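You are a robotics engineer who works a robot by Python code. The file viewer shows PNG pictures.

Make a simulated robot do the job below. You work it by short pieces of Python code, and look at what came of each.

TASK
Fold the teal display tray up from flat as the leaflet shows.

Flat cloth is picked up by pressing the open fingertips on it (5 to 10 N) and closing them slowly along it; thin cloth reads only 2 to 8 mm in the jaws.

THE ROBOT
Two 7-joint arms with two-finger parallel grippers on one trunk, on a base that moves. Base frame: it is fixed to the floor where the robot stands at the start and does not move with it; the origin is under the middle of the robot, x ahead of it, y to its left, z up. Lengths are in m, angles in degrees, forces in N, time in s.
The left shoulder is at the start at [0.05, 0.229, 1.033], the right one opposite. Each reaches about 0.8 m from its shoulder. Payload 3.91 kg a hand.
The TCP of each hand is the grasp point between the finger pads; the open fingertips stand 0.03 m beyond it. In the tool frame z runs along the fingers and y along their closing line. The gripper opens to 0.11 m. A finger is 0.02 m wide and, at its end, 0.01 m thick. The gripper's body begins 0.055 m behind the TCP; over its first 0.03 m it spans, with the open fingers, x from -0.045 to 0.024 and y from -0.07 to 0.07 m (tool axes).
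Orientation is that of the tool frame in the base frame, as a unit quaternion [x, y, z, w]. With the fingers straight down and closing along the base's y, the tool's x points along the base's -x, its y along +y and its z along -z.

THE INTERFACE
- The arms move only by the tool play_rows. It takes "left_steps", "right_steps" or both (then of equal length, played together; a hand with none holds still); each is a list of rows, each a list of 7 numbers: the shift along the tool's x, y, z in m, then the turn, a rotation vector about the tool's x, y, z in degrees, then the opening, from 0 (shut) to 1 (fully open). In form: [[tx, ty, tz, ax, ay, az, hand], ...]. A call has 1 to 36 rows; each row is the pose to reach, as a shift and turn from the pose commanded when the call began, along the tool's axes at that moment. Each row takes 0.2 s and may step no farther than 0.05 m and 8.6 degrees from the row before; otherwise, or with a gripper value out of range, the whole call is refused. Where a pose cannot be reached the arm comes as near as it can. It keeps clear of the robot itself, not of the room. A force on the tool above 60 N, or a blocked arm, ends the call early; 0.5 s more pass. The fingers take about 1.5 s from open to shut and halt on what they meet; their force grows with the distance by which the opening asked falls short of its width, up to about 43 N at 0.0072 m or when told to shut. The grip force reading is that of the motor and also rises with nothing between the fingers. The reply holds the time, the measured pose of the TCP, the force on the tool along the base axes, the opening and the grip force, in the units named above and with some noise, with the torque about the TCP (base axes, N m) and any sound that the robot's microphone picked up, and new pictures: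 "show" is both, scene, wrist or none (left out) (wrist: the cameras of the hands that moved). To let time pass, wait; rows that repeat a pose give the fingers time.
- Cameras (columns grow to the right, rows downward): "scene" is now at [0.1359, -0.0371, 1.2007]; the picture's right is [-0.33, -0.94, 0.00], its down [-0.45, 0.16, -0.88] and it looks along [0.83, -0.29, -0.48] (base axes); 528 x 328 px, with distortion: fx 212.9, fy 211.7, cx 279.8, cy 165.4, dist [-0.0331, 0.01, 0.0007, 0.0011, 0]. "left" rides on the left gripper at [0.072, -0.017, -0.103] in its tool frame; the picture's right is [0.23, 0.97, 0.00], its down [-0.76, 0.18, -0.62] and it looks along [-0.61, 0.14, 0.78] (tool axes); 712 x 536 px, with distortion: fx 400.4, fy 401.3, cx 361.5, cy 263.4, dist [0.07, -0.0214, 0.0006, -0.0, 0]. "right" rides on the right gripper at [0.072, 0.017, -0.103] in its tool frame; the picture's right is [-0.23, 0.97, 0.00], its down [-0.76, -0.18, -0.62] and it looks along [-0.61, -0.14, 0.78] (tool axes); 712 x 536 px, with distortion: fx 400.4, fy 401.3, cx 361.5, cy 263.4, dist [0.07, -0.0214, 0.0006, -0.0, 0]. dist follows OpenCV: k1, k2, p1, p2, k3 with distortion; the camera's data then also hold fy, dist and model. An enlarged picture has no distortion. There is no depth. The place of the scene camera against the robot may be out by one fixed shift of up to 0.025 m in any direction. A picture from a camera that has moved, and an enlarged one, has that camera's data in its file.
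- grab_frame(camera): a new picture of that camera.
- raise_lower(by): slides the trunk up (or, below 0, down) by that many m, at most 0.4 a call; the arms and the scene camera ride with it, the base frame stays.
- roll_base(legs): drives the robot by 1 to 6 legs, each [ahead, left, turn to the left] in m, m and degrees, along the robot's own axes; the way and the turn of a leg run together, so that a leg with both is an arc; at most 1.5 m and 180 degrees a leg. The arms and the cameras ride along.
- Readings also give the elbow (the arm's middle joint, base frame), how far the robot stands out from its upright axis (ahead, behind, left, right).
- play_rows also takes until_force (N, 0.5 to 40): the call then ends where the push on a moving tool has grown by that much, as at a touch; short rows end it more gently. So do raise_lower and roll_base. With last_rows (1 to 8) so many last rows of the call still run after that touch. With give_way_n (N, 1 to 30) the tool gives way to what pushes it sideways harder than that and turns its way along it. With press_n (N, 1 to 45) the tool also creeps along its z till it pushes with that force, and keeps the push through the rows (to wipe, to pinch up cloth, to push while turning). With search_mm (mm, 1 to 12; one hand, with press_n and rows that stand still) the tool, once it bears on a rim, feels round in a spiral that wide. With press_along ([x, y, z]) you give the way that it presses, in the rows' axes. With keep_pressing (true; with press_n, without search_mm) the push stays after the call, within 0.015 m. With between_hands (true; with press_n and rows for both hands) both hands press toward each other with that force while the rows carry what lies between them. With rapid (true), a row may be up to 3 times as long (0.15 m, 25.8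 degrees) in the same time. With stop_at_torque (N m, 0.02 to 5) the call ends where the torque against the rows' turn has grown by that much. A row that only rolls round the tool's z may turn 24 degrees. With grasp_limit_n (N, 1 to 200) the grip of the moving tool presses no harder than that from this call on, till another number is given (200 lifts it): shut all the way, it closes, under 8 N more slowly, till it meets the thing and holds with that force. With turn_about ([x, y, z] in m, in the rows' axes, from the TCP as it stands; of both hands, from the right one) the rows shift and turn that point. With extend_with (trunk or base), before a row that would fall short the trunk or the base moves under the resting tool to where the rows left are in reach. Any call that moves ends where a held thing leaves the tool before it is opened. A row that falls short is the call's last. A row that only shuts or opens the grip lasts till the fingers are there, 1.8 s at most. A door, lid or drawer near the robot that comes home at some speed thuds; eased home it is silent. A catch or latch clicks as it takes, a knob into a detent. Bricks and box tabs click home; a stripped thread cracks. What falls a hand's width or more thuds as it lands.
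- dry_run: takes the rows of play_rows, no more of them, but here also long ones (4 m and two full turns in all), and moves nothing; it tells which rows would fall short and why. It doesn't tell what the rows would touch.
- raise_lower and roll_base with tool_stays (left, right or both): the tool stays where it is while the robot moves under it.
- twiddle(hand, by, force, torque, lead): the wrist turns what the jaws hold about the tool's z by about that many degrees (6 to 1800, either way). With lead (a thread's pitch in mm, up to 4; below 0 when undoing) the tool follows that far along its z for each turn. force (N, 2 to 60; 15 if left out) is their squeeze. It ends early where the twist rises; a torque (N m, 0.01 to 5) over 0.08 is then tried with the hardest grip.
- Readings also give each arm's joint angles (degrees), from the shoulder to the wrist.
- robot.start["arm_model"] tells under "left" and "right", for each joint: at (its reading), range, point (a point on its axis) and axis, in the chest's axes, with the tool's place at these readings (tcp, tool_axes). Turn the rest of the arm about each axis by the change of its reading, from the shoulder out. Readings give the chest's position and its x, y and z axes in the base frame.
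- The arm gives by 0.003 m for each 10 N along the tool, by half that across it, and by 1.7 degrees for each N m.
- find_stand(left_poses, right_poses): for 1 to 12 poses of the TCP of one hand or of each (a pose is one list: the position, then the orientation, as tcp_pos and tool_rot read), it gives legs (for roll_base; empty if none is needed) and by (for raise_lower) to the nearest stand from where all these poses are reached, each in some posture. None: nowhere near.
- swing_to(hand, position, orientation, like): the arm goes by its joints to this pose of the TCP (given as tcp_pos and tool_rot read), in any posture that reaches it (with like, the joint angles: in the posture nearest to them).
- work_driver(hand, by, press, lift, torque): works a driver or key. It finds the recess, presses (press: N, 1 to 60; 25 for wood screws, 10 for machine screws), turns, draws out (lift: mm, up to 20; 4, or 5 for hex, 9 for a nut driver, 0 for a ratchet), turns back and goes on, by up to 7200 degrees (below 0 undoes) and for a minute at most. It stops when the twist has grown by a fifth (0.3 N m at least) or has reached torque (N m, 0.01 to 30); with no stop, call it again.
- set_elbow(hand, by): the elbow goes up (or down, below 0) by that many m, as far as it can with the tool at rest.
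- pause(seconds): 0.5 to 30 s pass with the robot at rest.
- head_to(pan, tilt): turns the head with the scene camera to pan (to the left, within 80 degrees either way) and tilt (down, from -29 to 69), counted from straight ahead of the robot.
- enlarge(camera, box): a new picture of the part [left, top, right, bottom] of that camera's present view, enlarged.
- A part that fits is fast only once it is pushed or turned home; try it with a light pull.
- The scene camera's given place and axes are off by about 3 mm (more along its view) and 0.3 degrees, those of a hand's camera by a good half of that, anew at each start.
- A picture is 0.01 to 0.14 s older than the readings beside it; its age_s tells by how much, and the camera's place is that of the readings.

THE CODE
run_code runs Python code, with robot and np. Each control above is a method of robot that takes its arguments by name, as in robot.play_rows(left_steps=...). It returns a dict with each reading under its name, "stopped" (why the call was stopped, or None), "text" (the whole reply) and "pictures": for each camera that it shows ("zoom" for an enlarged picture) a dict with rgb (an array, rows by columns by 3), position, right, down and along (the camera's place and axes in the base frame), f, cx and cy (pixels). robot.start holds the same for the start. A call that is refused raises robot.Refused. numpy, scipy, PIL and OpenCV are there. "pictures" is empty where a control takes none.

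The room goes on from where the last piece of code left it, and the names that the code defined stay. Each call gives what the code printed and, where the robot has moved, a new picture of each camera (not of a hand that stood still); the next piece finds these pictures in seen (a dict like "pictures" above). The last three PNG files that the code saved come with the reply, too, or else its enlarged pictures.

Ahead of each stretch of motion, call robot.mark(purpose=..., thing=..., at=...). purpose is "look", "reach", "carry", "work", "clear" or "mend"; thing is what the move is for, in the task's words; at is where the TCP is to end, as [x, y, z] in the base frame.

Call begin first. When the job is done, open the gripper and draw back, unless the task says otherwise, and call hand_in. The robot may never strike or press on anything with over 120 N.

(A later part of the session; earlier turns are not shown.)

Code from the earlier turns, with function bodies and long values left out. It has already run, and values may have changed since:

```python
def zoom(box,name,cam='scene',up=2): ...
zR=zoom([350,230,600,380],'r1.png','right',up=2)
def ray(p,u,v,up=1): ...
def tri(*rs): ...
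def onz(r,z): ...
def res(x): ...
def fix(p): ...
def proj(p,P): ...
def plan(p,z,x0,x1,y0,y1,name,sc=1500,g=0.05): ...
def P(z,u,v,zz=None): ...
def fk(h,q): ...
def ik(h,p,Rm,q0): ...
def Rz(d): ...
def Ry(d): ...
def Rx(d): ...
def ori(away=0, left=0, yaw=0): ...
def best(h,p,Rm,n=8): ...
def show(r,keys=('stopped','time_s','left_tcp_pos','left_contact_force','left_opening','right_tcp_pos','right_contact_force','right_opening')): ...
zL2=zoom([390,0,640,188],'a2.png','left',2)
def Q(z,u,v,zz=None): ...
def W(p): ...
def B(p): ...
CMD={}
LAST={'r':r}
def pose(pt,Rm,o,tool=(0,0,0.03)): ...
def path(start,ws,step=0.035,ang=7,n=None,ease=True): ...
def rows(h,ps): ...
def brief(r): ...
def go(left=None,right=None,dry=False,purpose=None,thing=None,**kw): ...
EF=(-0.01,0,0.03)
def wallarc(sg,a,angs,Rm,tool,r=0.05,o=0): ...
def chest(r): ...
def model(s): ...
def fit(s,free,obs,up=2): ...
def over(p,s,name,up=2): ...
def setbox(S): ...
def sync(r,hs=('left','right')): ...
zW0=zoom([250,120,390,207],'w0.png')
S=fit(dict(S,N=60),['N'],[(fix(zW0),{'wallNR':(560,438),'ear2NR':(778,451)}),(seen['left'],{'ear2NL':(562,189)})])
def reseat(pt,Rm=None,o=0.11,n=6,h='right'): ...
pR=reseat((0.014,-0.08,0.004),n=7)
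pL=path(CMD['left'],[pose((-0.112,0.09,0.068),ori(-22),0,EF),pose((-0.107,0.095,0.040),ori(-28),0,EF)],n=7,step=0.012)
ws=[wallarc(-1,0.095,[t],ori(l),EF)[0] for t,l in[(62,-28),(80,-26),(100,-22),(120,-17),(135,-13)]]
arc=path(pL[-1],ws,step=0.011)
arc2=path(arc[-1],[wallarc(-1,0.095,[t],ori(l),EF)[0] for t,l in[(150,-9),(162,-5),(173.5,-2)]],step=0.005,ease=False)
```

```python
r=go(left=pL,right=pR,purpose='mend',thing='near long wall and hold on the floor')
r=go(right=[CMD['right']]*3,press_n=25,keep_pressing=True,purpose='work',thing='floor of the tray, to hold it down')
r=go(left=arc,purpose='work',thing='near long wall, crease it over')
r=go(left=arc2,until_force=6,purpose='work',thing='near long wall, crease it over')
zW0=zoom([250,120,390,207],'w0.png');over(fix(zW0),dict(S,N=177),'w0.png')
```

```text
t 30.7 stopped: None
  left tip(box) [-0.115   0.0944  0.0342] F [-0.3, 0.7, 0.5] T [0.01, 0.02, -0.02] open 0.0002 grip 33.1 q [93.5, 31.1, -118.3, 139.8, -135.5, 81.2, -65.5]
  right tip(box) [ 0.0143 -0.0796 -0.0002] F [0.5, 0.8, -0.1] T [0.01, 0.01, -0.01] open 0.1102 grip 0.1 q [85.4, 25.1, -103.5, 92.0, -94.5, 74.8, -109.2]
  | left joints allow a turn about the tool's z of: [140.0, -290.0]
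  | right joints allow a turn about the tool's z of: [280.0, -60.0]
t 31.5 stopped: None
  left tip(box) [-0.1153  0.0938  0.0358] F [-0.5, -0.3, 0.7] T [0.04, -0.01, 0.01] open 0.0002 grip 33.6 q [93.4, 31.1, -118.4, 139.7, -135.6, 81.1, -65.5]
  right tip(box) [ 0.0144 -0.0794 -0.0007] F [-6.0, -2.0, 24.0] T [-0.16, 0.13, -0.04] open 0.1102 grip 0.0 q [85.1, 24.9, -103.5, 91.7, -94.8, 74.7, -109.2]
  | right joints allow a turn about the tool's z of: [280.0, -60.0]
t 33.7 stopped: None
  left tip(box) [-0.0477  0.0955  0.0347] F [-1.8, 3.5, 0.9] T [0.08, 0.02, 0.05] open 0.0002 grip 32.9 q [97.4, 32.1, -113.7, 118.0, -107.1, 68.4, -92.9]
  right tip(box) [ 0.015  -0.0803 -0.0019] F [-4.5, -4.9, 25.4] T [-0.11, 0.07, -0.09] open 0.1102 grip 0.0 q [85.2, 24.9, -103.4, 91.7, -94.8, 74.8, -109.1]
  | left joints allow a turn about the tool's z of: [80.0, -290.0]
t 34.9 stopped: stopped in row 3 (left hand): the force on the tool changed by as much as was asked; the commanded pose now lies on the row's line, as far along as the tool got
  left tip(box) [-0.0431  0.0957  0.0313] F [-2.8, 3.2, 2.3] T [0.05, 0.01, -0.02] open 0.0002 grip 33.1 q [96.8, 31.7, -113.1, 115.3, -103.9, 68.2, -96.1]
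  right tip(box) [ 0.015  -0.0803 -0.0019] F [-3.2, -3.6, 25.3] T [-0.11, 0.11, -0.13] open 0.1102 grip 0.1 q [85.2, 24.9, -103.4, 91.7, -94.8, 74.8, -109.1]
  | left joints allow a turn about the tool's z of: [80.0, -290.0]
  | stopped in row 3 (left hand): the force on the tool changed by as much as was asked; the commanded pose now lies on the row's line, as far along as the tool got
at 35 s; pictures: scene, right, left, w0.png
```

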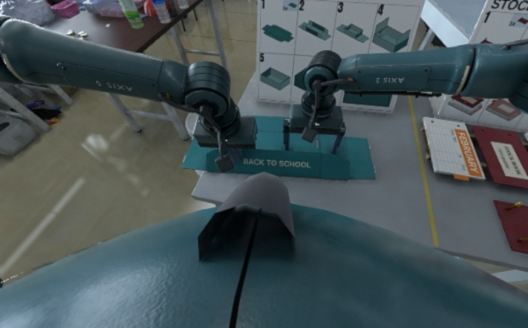

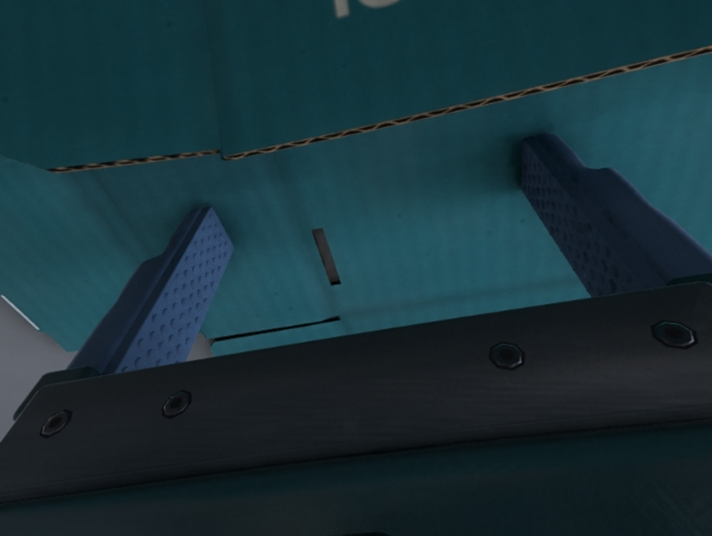

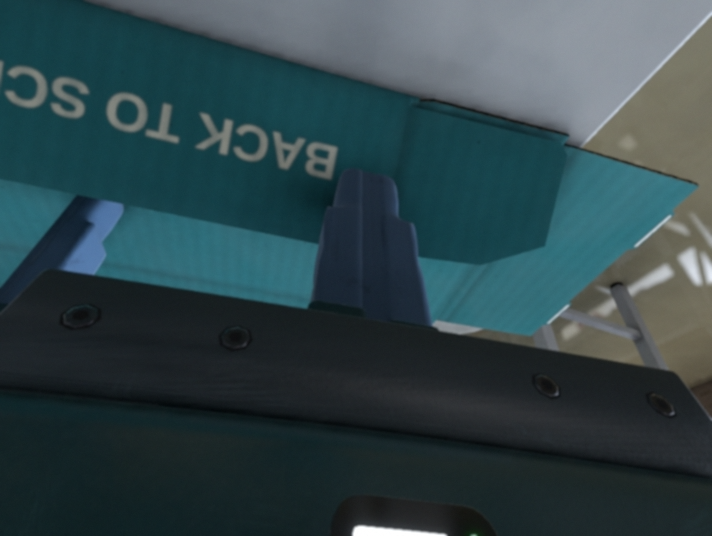

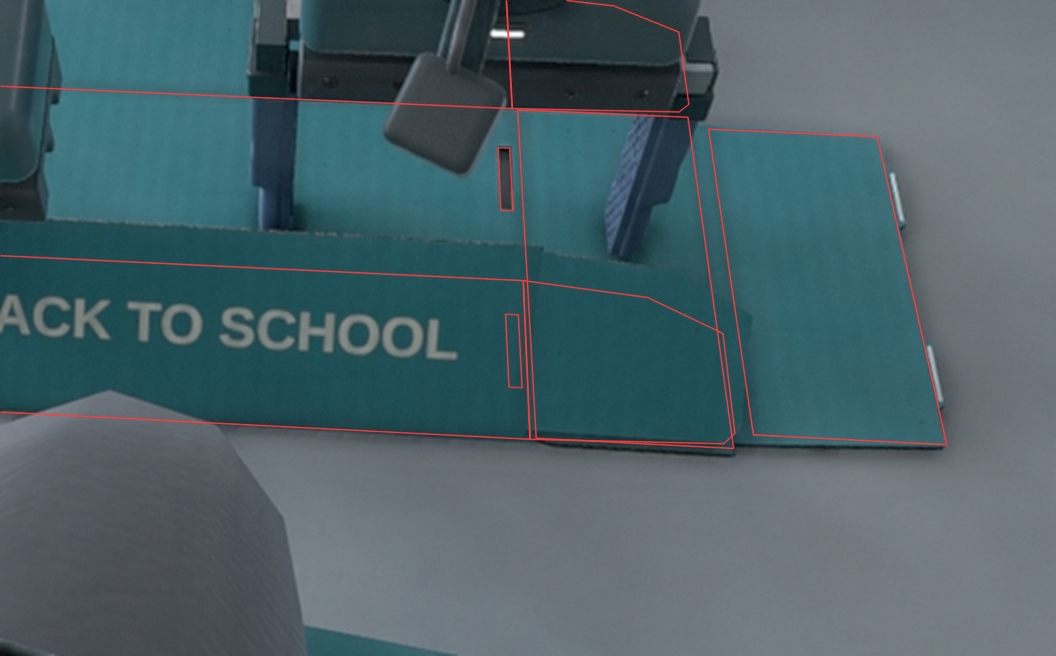

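```python
fit(dict(S,N=139),['N'],[(seen['right'],{'wallNR':(224,160),'ear3NR':(51,172)})])
fit(dict(S,N=139),['N'],[(fix(zW0),{'wallNR':(543,246)})])
robot.mark(purpose='work',thing='near long wall, hold the crease',at=[float(x) for x in CMD['left'][0]])
for k in range(3):
    r=robot.pause(seconds=1.5);print(r['time_s'],r['left_contact_force'],r['left_wrist_torque'],B(r['left_tcp_pos']))
LAST['r']=r
```

```text
{'N': 139.9306} rms mm 0.82
{'N': 139.4402} rms mm 0.37
36.4 [-2.5, 1.8, 3.7] [0.06, -0.01, 0.01] [-0.0485  0.0957  0.0608]
37.9 [-2.3, 1.9, 3.0] [0.01, 0.02, 0.01] [-0.0485  0.0957  0.0608]
39.4 [-1.0, 1.6, 3.5] [0.09, 0.02, 0.04] [-0.0484  0.0957  0.0608]
at 39 s; pictures: scene
```

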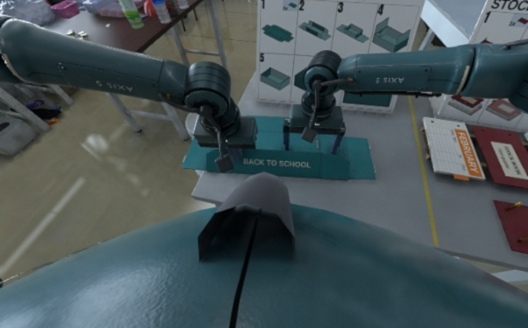

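```python
sync(LAST['r'],['left'])
r=go(left=path(CMD['left'],[pose((-0.05,0.096,0.047),ori(-12),0,EF),pose((-0.075,0.097,0.056),ori(-11),0,EF),pose((-0.082,0.10,0.070),ori(-8),0,EF),pose((-0.06,0.125,0.095),ori(-2),0,EF)],step=0.016),purpose='clear',thing='near long wall')
zW0=zoom([250,120,390,207],'w0.png');over(fix(zW0),dict(S,N=67),'w0.png')
```

```text
t 41.9 stopped: None
  left tip(box) [-0.0681  0.1236  0.0928] F [0.0, 0.4, 0.1] T [0.05, -0.02, -0.02] open 0.0002 grip 33.2 q [102.8, 38.6, -107.5, 117.5, -87.1, 76.8, -105.8]
  right tip(box) [ 0.0152 -0.0803 -0.0019] F [-2.8, -2.7, 25.7] T [-0.15, 0.15, -0.14] open 0.1102 grip 0.1 q [85.2, 25.0, -103.4, 91.8, -94.8, 74.8, -109.0]
  | left joints allow a turn about the tool's z of: [60.0, -290.0]
at 42 s; pictures: scene, left, w0.png
```

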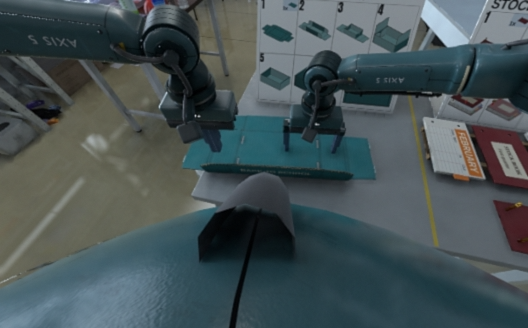

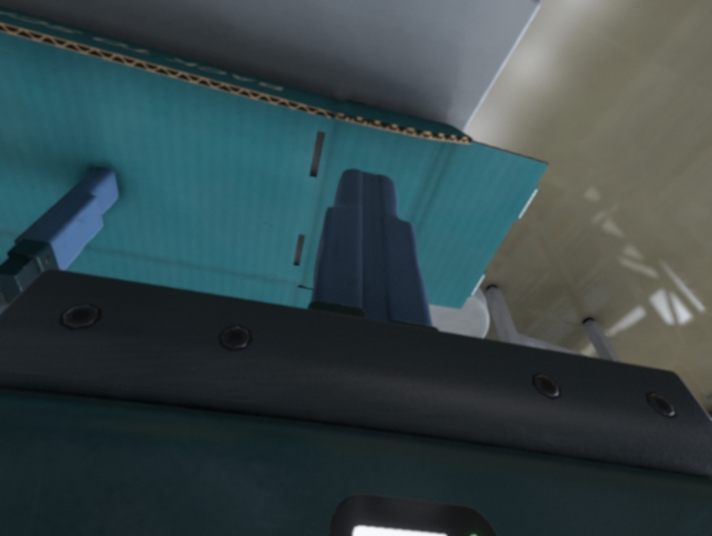

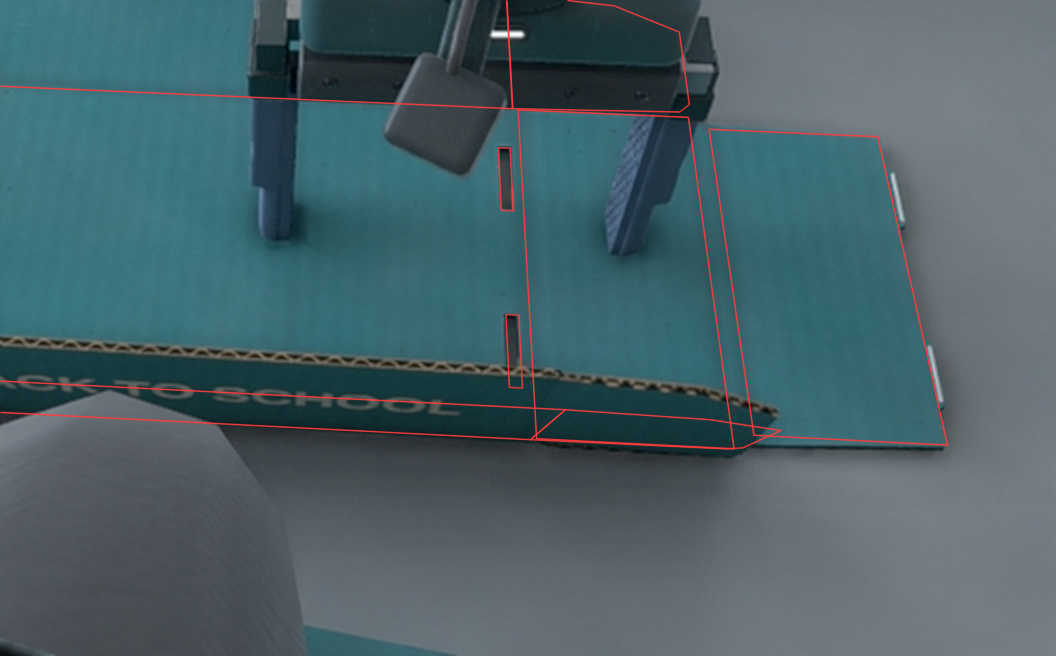

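```python
S=fit(dict(S,N=78),['N'],[(fix(zW0),{'wallNR':(561,369),'ear2NR':(778,409)})])
fit(dict(S,N=78),['N'],[(seen['left'],{'ear2NL':(471,144)})])
zL=zoom([280,60,560,270],'o2.png','left');over(zL,S,'o2.png',2)
```

```text
{'N': 77.1275} rms mm 0.82
{'N': 80.3512} rms mm 2.32
at 42 s; pictures: o2.png
```

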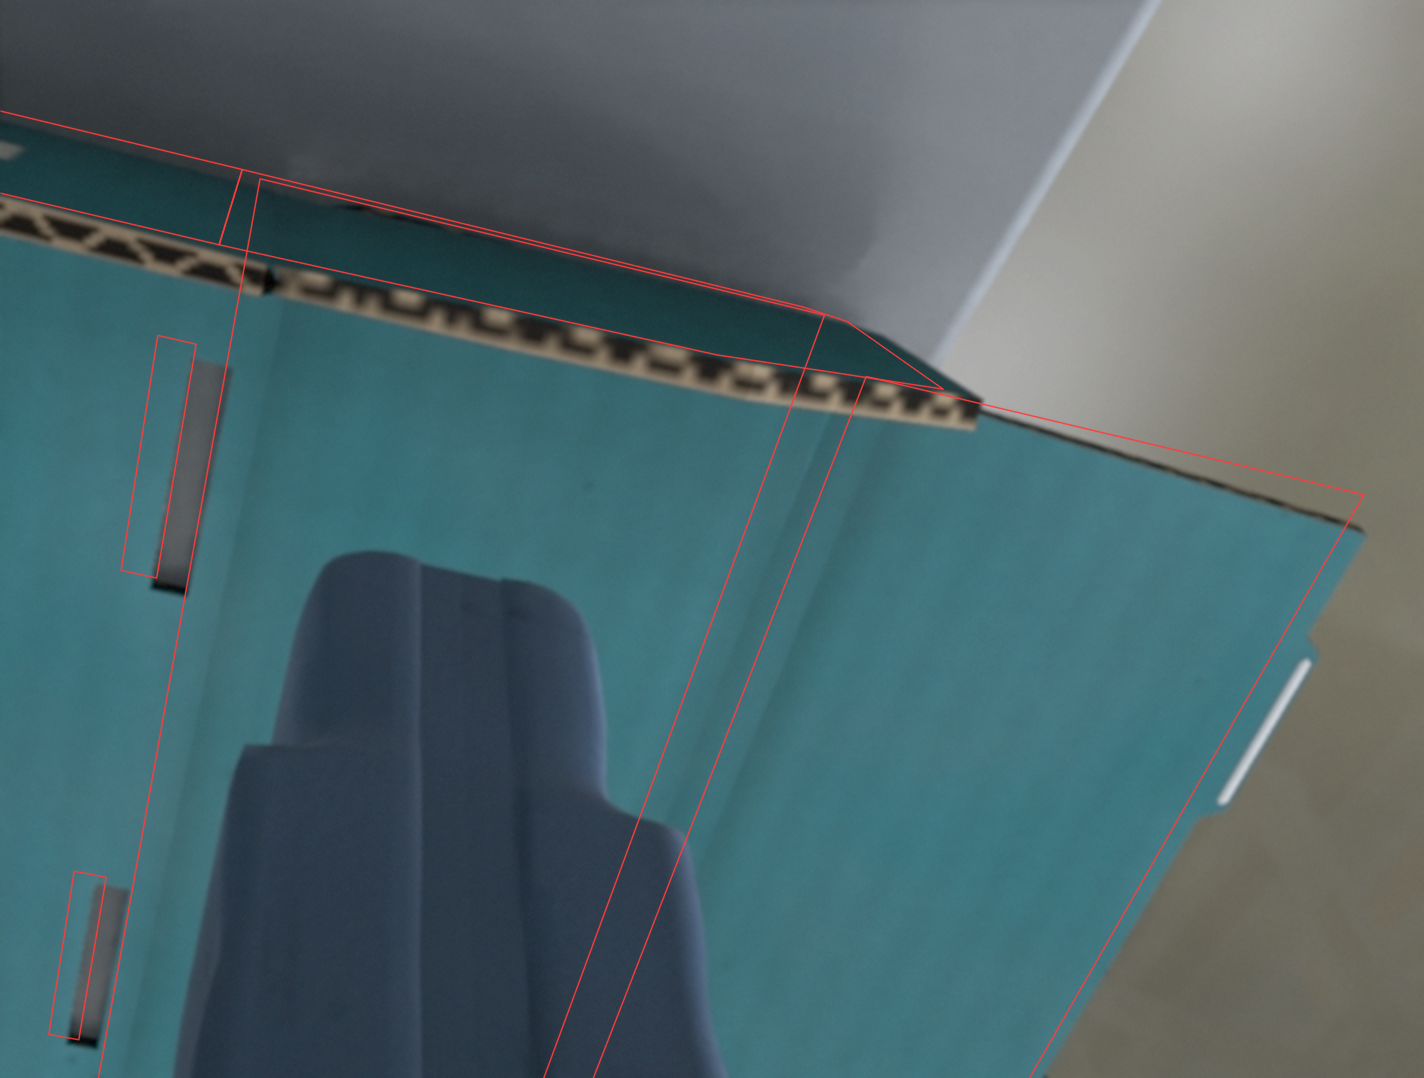

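```python
TC=np.array([0.709,0.0119]);E2=np.array([np.cos(np.radians(-22.8)),np.sin(np.radians(-22.8))]);E1=np.array([E2[1],-E2[0]])
def tab(p): d=np.array(p)[:2]-TC;return np.array([d@E2,d@E1])
print('edge checks',tab(Q(zL2,305,1025,0.801)),tab(Q(zL2,486,766,0.801)),tab(Q(zR,1150,338,0.801)),tab(Q(zR,10,185,0.801)),tab(Q(zL,1150,5,0.801)),tab(Q(zL,945,360,0.801)))
c2=TC+0.085*E2+0.092*E1;S2=dict(S,x=c2[0],y=c2[1],th=-11);print(c2)
setbox(S);pR=reseat((-0.002,-0.07,0.004),n=7)
setbox(S2)
print('finger corner in table frame',tab(W((0.122,0.087,0))),tab(W((0.131,0.081,0))))
EN=(0.01,0,0.03)
pL=path(CMD['left'],[pose((0.06,0.095,0.09),ori(8),0,EN),pose((0.147,0.097,0.025),ori(16),0,EN),pose((0.1235,0.097,-0.036),ori(21),0,EN)],step=0.03)
ws=[wallarc(1,0.097,[t],ori(l),EN)[0] for t,l in[(0,22),(20,23),(40,24),(60,25),(80,25),(100,23),(120,19),(138,15)]]
arc=path(pL[-1],ws,step=0.012)
go(left=pL+arc,right=path(CMD['right'],[pose((-0.002,-0.07,0),ori(),0.11)],n=len(pL)),dry=True)
setbox(S)
```

```text
edge checks [0.213  0.0009] [ 0.1513 -0.0001] [-0.002   0.1942] [-0.0009  0.4105] [0.0224 0.0007] [ 0.0621 -0.0003]
[ 0.7517 -0.1059]
finger corner in table frame [ 0.1866 -0.0181] [ 0.1967 -0.0141]
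dry 26 every row is in reach
at 42 s; pictures: scene
```

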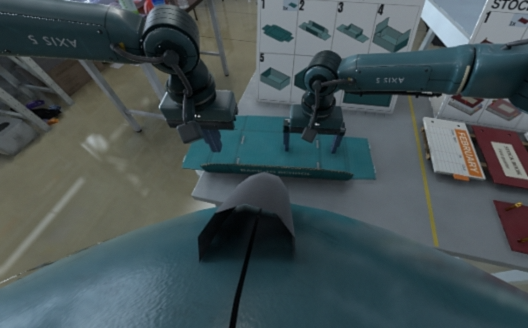

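```python
c2=TC+0.087*E2+0.097*E1;S2=dict(S,x=c2[0],y=c2[1],th=-11)
setbox(S2)
pL=path(CMD['left'],[pose((0.07,0.10,0.09),ori(8),0,EN)],n=7)
r=go(left=pL,right=pR,purpose='reach',thing='far long wall of the tray')
r=go(right=[CMD['right']]*2,press_n=10,keep_pressing=True,purpose='work',thing='floor of the tray, to hold it down')
e=pose((-0.002,-0.07,0),ori(),0.11);e[0][2]=CMD['right'][0][2]
r=go(right=path(CMD['right'],[e],step=0.012),press_n=10,keep_pressing=True,purpose='carry',thing='blank, slide it so the far wall overhangs')
zW=zoom([130,110,350,246],'w.png');over(fix(zW),S2,'w.png')
```

```text
t 44.3 stopped: None
  left tip(box) [0.08   0.099  0.0866] F [0.3, 0.7, -0.6] T [-0.02, 0.01, -0.03] open 0.0002 grip 33.2 q [99.3, 37.1, -107.5, 89.4, -76.1, 83.5, -131.5]
  right tip(box) [ 0.0531 -0.1596  0.0002] F [0.2, 0.8, -0.2] T [0.01, -0.01, -0.02] open 0.1102 grip 0.1 q [85.4, 24.7, -103.5, 95.3, -95.3, 75.2, -105.3]
  | left joints allow a turn about the tool's z of: [40.0, -310.0]
  | right joints allow a turn about the tool's z of: [280.0, -60.0]
t 44.9 stopped: None
  left tip(box) [0.0778 0.0984 0.0874] F [0.1, -1.2, -0.3] T [-0.01, -0.01, 0.01] open 0.0002 grip 33.2 q [99.3, 37.1, -107.5, 89.4, -76.1, 83.5, -131.5]
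  right tip(box) [ 0.0512 -0.1584 -0.0012] F [-2.9, -2.5, 13.2] T [-0.06, 0.04, -0.02] open 0.1102 grip 0.0 q [85.2, 24.6, -103.6, 95.1, -95.6, 75.0, -105.3]
  | right joints allow a turn about the tool's z of: [280.0, -60.0]
t 47.4 stopped: None
  left tip(box) [0.0796 0.0991 0.087 ] F [-0.2, 0.1, -0.1] T [-0.02, 0.01, 0.01] open 0.0002 grip 33.2 q [99.3, 37.1, -107.5, 89.4, -76.1, 83.5, -131.5]
  right tip(box) [-0.0002 -0.0714 -0.0012] F [0.5, -2.7, 9.9] T [-0.06, -0.06, -0.05] open 0.1102 grip 0.0 q [84.0, 11.7, -102.8, 96.1, -97.5, 76.8, -92.8]
  | right joints allow a turn about the tool's z of: [270.0, -80.0]
at 47 s; pictures: scene, right, left, w.png
```

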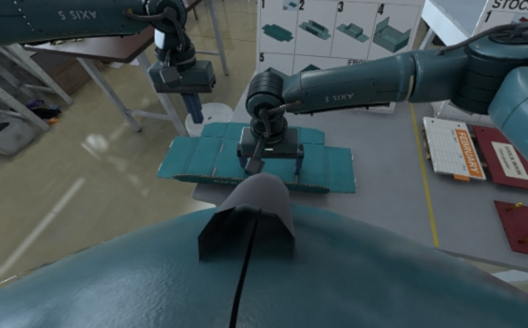

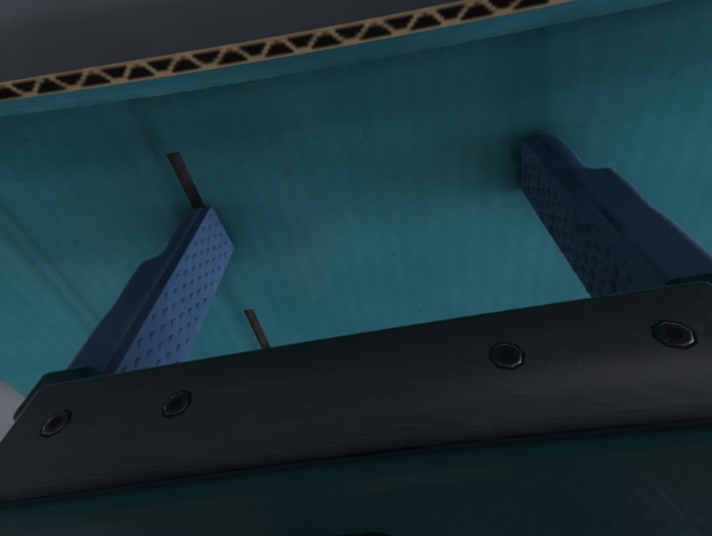

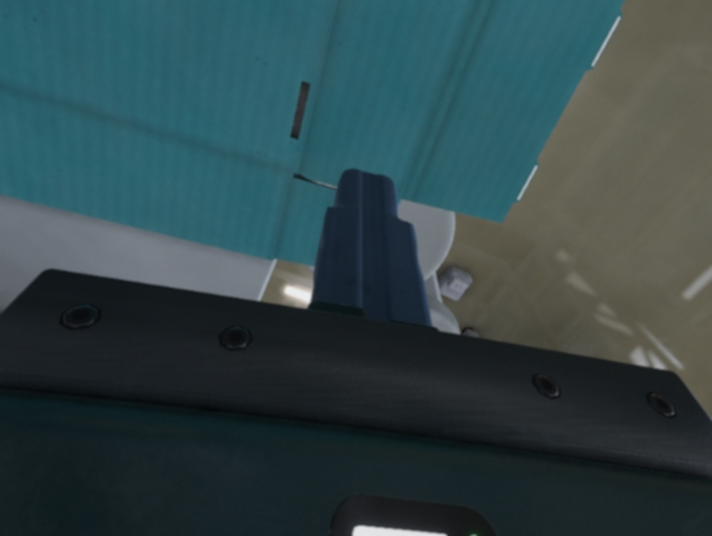

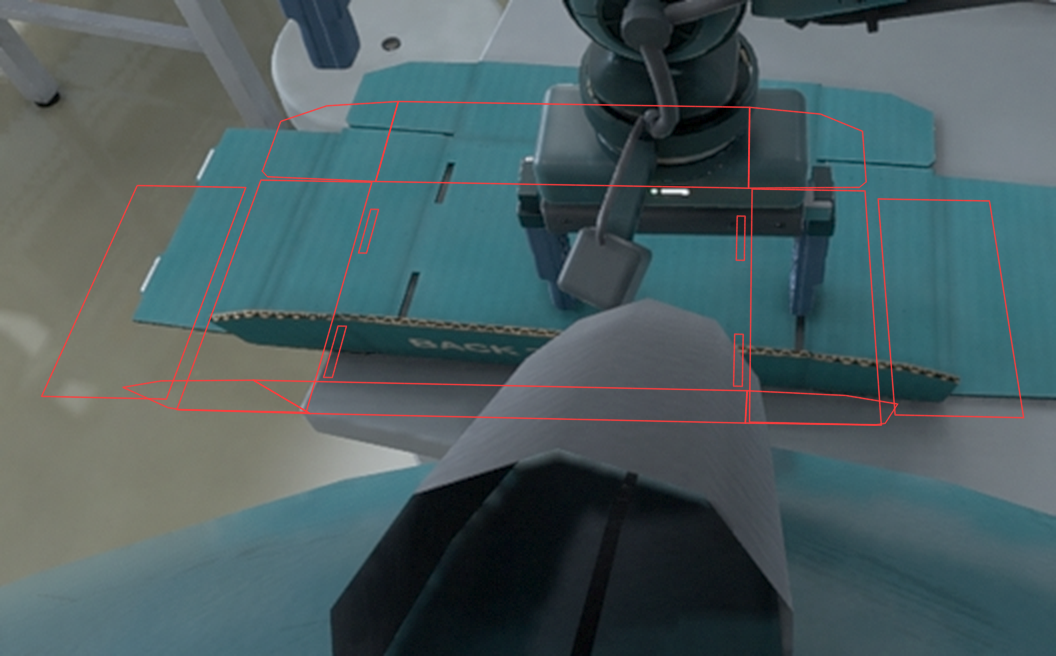

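```python
S=fit(S,['x','y','th','N','L'],[(fix(zW),{'cutFL':(454,133),'wallFL':(470,62),'innerNL':(134,319),'innerFL':(227,128),'slotNLii':(420,272),'slotFLoo':(449,163),'ear2NL':(211,315),'ear2NR':(959,378),'ear2FR':(934,111)})])
fit(S,['x','y','th','L'],[(seen['left'],{'cutFL':(294,176),'wallFL':(272,260),'innerFL':(503,222),'slotFLii':(302,82),'slotFLoo':(298,138)})])
setbox(S);sync(LAST['r'],['right']);print(B(CMD['right'][0]),tab(W((0.122,0.087,0))),tab(W((0.131,0.081,0))),tab(W((0,0,0))))
over(fix(zW),S,'w.png')
```

```text
{'x': 0.7725, 'y': -0.1491, 'th': -14.8121, 'N': 74.4283, 'L': 0.1564} rms mm 1.18
{'x': 0.7723, 'y': -0.1477, 'th': -15.2439, 'L': -1.4659} rms mm 0.57
[-0.0254 -0.0396  0.0258] [0.2296 0.0207] [0.2394 0.0254] [0.1209 0.1238]
at 47 s; pictures: w.png
```

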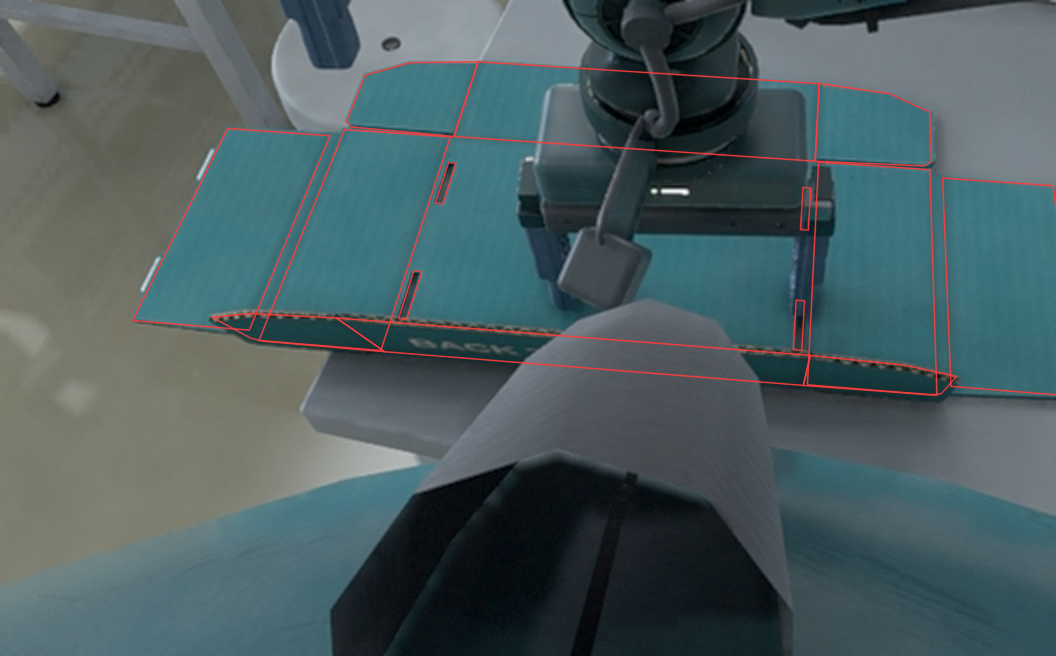

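```python
def dragpose(h,S,S2,ztip):
    p,Rm,o=CMD[h];d=Rz(S2['th']-S['th'])
    q=np.array([S2['x'],S2['y'],0])+d@(p-[S['x'],S['y'],0]);q[2]=0.804+0.03+ztip
    return (q,d@Rm,o)
c2=TC+0.088*E2+0.093*E1;S2=dict(S,x=c2[0],y=c2[1],th=-12)
e=dragpose('right',S,S2,-0.0055);m=(CMD['right'][0].copy(),)+CMD['right'][1:];m[0][2]=e[0][2]
r=go(right=path(CMD['right'],[m,e],step=0.007),purpose='carry',thing='blank, slide it so the far wall overhangs')
zW=zoom([130,110,350,246],'w.png');over(fix(zW),S2,'w.png')
```

```text
t 49.2 stopped: None
  left tip(box) [0.043  0.1356 0.087 ] F [-0.2, 0.0, 0.4] T [-0.01, 0.01, 0.0] open 0.0002 grip 33.3 q [99.3, 37.1, -107.5, 89.4, -76.1, 83.5, -131.5]
  right tip(box) [-0.0513 -0.0066 -0.0003] F [2.6, -2.5, 12.2] T [-0.16, -0.02, -0.26] open 0.1101 grip 0.0 q [83.4, 5.7, -102.7, 95.2, -98.0, 77.5, -90.2]
  | right joints allow a turn about the tool's z of: [280.0, -80.0]
at 49 s; pictures: scene, right, w.png
```

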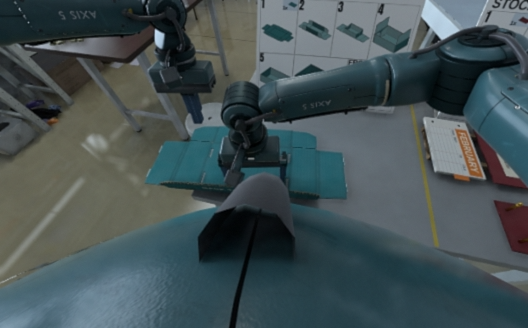

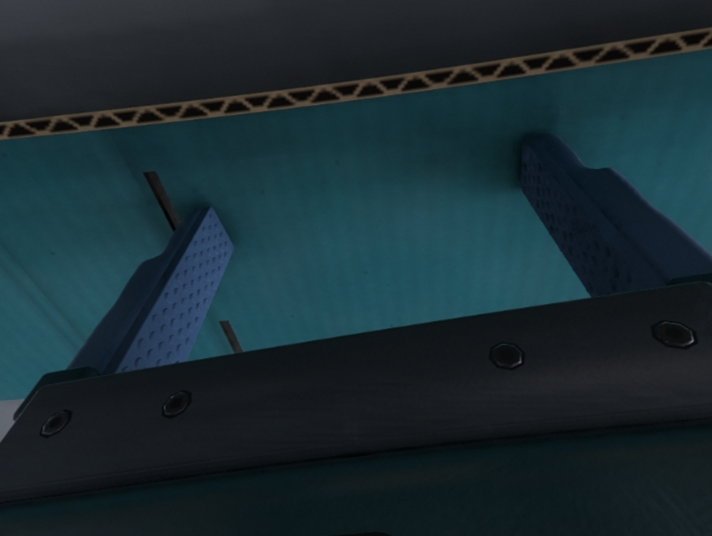

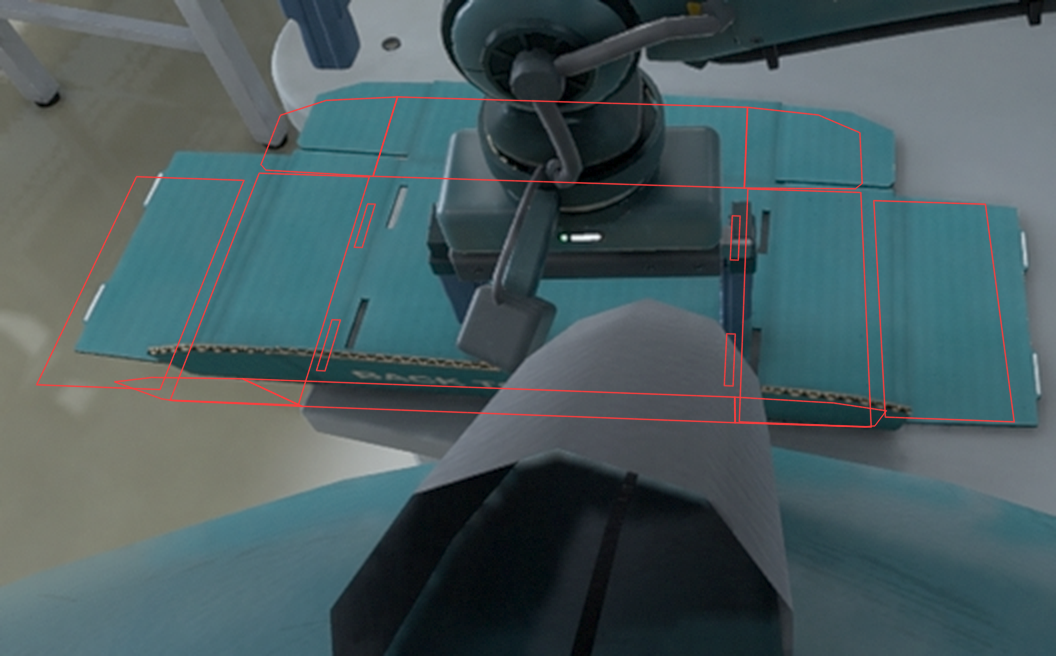

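```python
S=fit(S,['x','y','th','N','L'],[(fix(zW),{'cutFL':(408,155),'wallFL':(428,81),'innerNL':(76,350),'innerFL':(175,152),'slotNLii':(370,298),'slotFLoo':(402,186),'ear2NL':(148,351),'ear2NR':(911,407),'ear2FR':(893,130),'cutFR':(776,181),'wallFR':(779,102),'innerFR':(1017,208),'innerNR':(1037,425)})])
setbox(S);print(B(CMD['right'][0]),tab(W((0.122,0.087,0))),tab(W((0.131,0.081,0))),tab(W((0.1335,0.105,0))),tab(W((0,0,0))))
zL=zoom([200,60,560,330],'o2.png','left');over(zL,S,'o2.png',2)
```

```text
{'x': 0.7602, 'y': -0.1233, 'th': -14.3951, 'N': 74.0437, 'L': 0.2388} rms mm 0.82
[-0.0334 -0.0272  0.0245] [0.2076 0.0009] [0.2174 0.0056] [ 0.2163 -0.0185] [0.0996 0.1048]
at 49 s; pictures: o2.png
```

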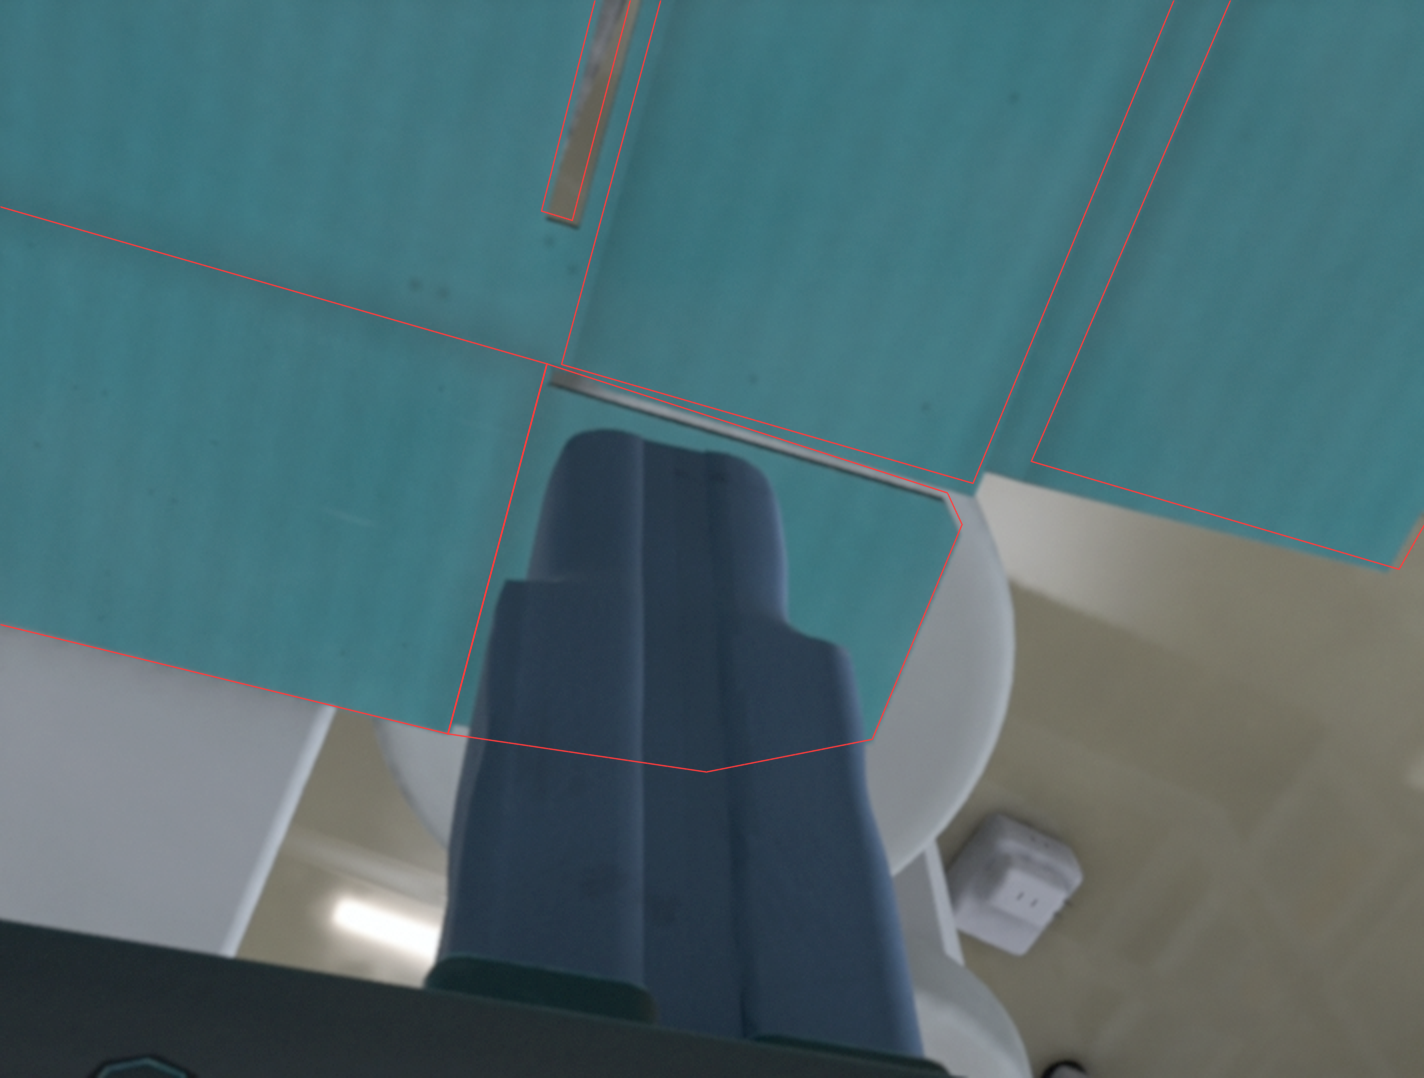

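```python
pR=reseat((-0.002,-0.085,0.005),n=9)
pL=path(CMD['left'],[pose((0.135,0.112,0.05),ori(14),0,EN),pose((0.145,0.110,0.012),ori(17),0,EN),pose((0.1235,0.1085,-0.036),ori(21),0,EN)],step=0.02,n=9)
ws=[wallarc(1,a,[t],ori(l),EN)[0] for t,l,a in[(0,22,0.107),(20,23,0.099),(40,24,0.094),(60,25,0.094),(80,25,0.094),(100,23,0.094),(118,20,0.094),(131,17,0.094)]]
arc=path(pL[-1],ws,step=0.012)
arc2=path(arc[-1],wallarc(1,0.094,[141],ori(15),EN),n=3,ease=False)
go(left=pL+arc+arc2,right=pR,dry=True)
for p,Rm,o in pL: print(B(p+Rm@np.array(EN)))
for p,Rm,o in pR: print(B(p+0.03*Rm[:,2]))
```

```text
dry 26 every row is in reach
[0.0726 0.1135 0.0877]
[0.0926 0.1134 0.0821]
[0.1124 0.1132 0.0722]
[0.1289 0.1125 0.0583]
[0.1395 0.1112 0.0402]
[0.145  0.11   0.0151]
[ 0.1419  0.1096 -0.005 ]
[ 0.1342  0.109  -0.0216]
[ 0.1235  0.1085 -0.036 ]
[-0.0336 -0.0278  0.0026]
[-0.0315 -0.0316  0.0057]
[-0.0267 -0.0402  0.007 ]
[-0.0221 -0.0485  0.007 ]
[-0.0173 -0.0572  0.0069]
[-0.0127 -0.0656  0.0066]
[-0.0086 -0.073   0.0062]
[-0.0051 -0.0794  0.0056]
[-0.002 -0.085  0.005]
at 49 s; pictures: scene
```

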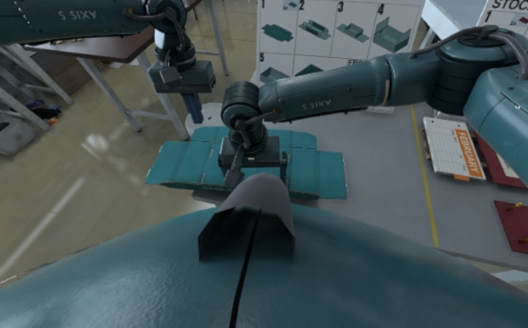

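```python
r=go(left=pL,right=pR,purpose='reach',thing='far long wall of the tray')
r=go(right=[CMD['right']]*3,press_n=25,keep_pressing=True,purpose='work',thing='floor of the tray, to hold it down')
if np.linalg.norm(r['left_contact_force'])<3 and r['right_contact_force'][2]>18:
    r=go(left=arc,purpose='work',thing='far long wall, fold up')
zW=zoom([130,110,350,246],'w.png');over(fix(zW),dict(S,F=131),'w.png')
```

```text
t 51.6 stopped: None
  left tip(box) [ 0.1312  0.108  -0.0415] F [-0.1, 0.0, -0.5] T [0.03, -0.03, 0.01] open 0.0002 grip 33.2 q [78.2, 7.3, -106.9, 27.7, -73.4, 91.4, -165.0]
  right tip(box) [-0.0026 -0.0851  0.0023] F [0.2, 0.6, 0.7] T [0.02, -0.01, 0.01] open 0.1102 grip 0.1 q [84.4, 15.7, -102.7, 98.8, -97.3, 77.1, -91.2]
  | left joints allow a turn about the tool's z of: [0.0, -340.0]
  | right joints allow a turn about the tool's z of: [280.0, -80.0]
t 52.4 stopped: None
  left tip(box) [ 0.1312  0.1064 -0.0401] F [1.0, -0.8, -0.3] T [0.01, 0.02, -0.02] open 0.0002 grip 32.8 q [78.1, 7.2, -106.9, 27.4, -73.4, 91.3, -165.2]
  right tip(box) [-0.0027 -0.084  -0.0012] F [-2.9, -2.3, 24.7] T [-0.07, 0.04, -0.03] open 0.1098 grip 0.1 q [83.9, 15.6, -102.9, 98.4, -98.0, 76.6, -91.3]
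  | right joints allow a turn about the tool's z of: [280.0, -80.0]
t 55.6 stopped: None
  left tip(box) [0.0484 0.0921 0.0351] F [3.4, 0.4, 1.8] T [0.03, 0.0, -0.04] open 0.0002 grip 33.1 q [91.0, 30.1, -107.3, 80.8, -74.5, 86.1, -136.8]
  right tip(box) [-0.003  -0.0829 -0.001 ] F [-2.3, -3.1, 25.4] T [-0.1, 0.07, 0.21] open 0.11 grip 0.1 q [83.7, 15.5, -103.0, 98.3, -98.2, 76.4, -91.7]
  | left joints allow a turn about the tool's z of: [30.0, -320.0]
at 56 s; pictures: scene, right, left, w.png
```

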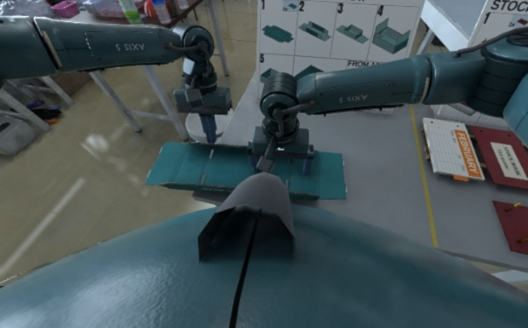

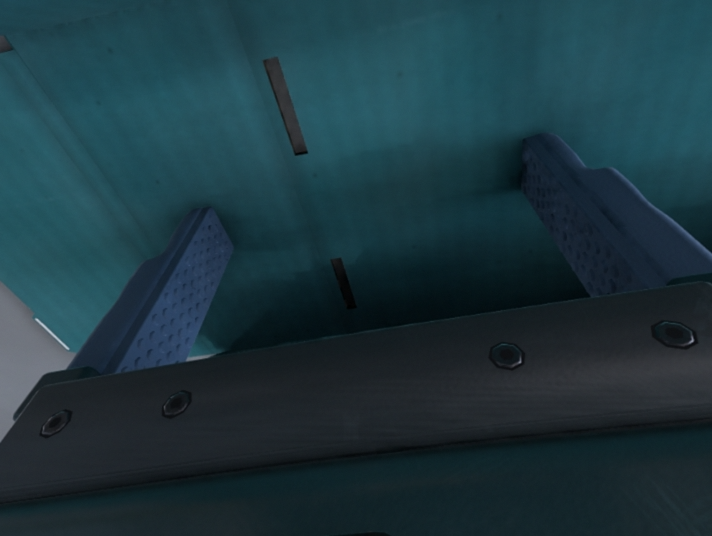

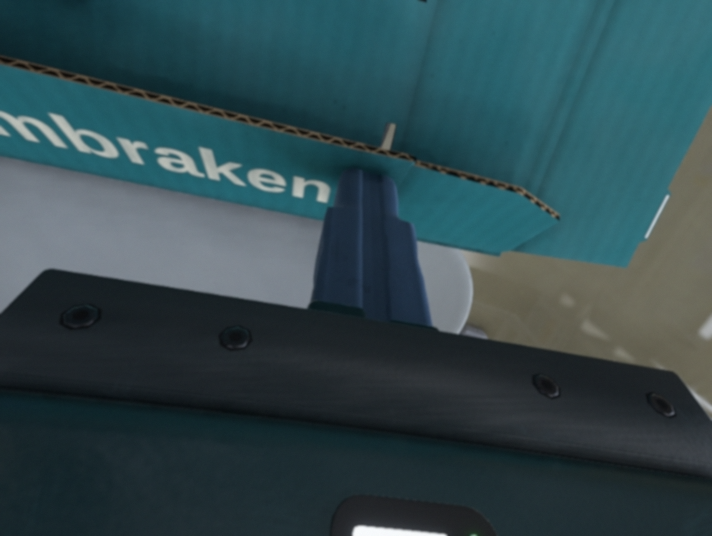

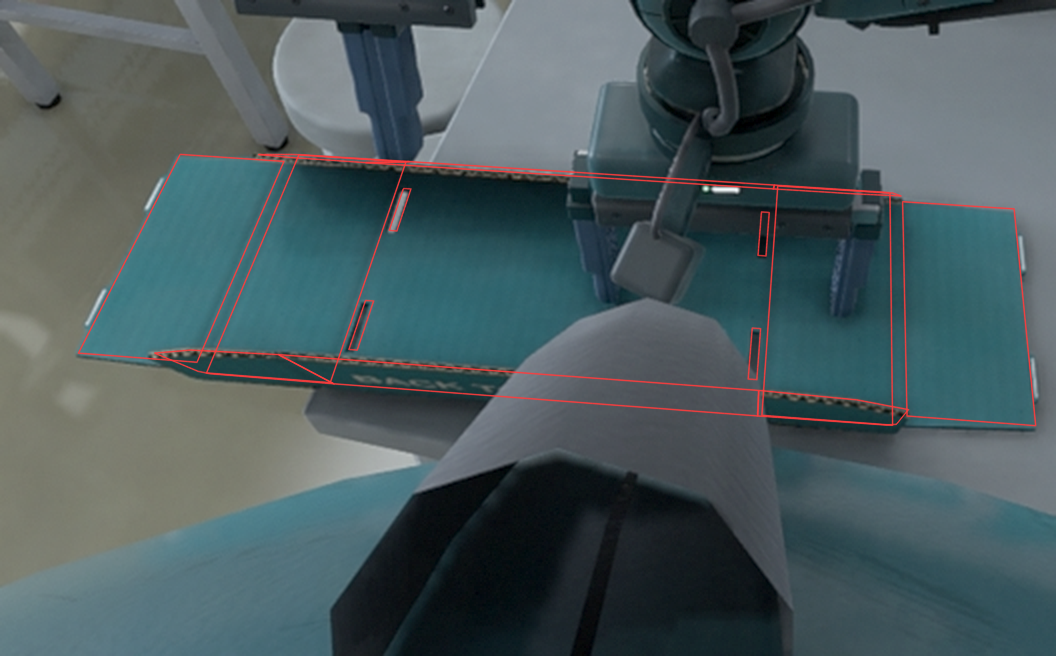

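```python
arc2=path(CMD['left'],wallarc(1,0.094,[138.5],ori(15),EN),n=3,ease=False)
r=go(left=arc2,until_force=5,purpose='work',thing='far long wall, crease it over')
def dwell(h,t,thing):
    robot.mark(purpose='work',thing=thing,at=[float(x) for x in CMD[h][0]])
    r=robot.pause(seconds=t);LAST['r']=r;print('dwell',r['time_s'],r[h+'_contact_force']);return r
r=dwell('left',14,'far long wall, hold the crease')
zW=zoom([130,110,350,246],'w.png');over(fix(zW),dict(S,F=140),'w.png')
```

```text
t 56.5 stopped: None
  left tip(box) [0.0446 0.0923 0.0313] F [4.7, 1.6, 3.7] T [0.05, -0.03, -0.05] open 0.0002 grip 33.7 q [91.2, 31.8, -107.4, 84.2, -76.2, 83.8, -135.1]
  right tip(box) [-0.003 -0.083 -0.001] F [-3.6, -3.6, 25.4] T [0.02, 0.05, 0.21] open 0.11 grip 0.0 q [83.7, 15.4, -103.1, 98.3, -98.2, 76.4, -91.7]
  | left joints allow a turn about the tool's z of: [30.0, -320.0]
dwell 70.6 [4.3, 1.2, 1.9]
at 71 s; pictures: scene, left, w.png
```

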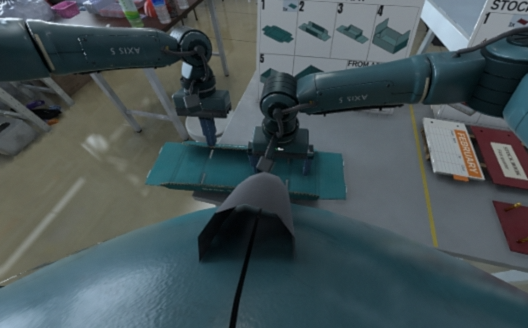

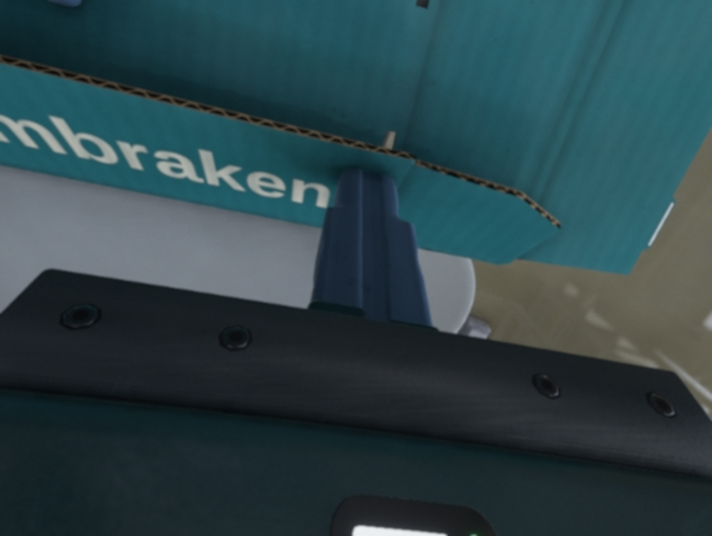

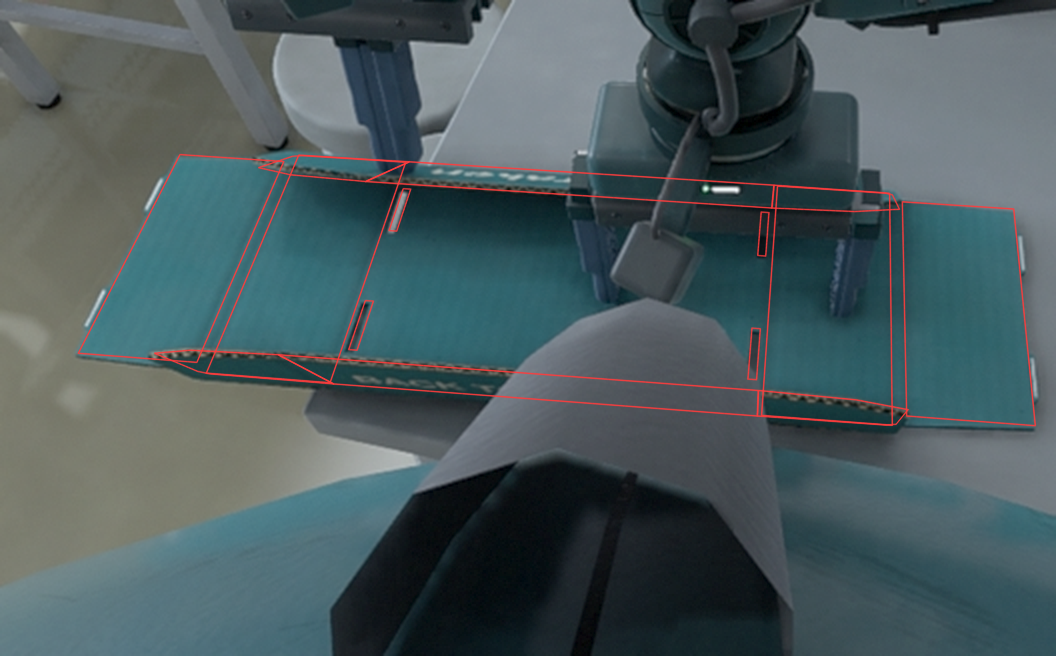

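```python
ws=[wallarc(1,a,[t],ori(l),EN)[0] for t,l,a in[(120,14,0.094),(100,12,0.094),(80,10,0.097)]]+[pose((0.110,0.12,0.036),ori(6),0),pose((0.113,0.148,0.02),ori(2),0)]
r=go(left=path(CMD['left'],ws,step=0.014),purpose='reach',thing='far left ear of the tray')
zW=zoom([150,110,270,185],'w.png');over(fix(zW),dict(S,F=80),'w.png')
```

```text
t 73.4 stopped: None
  left tip(box) [0.1135 0.1474 0.0174] F [0.8, 0.1, 1.0] T [-0.02, 0.0, -0.03] open 0.0002 grip 33.4 q [89.7, 35.3, -107.0, 77.6, -85.1, 75.0, -143.0]
  right tip(box) [-0.0031 -0.0829 -0.001 ] F [-2.9, -2.2, 25.5] T [-0.06, 0.06, 0.21] open 0.11 grip 0.1 q [83.7, 15.4, -103.1, 98.2, -98.2, 76.4, -91.7]
  | left joints allow a turn about the tool's z of: [20.0, -320.0]
at 73 s; pictures: scene, left, w.png
```

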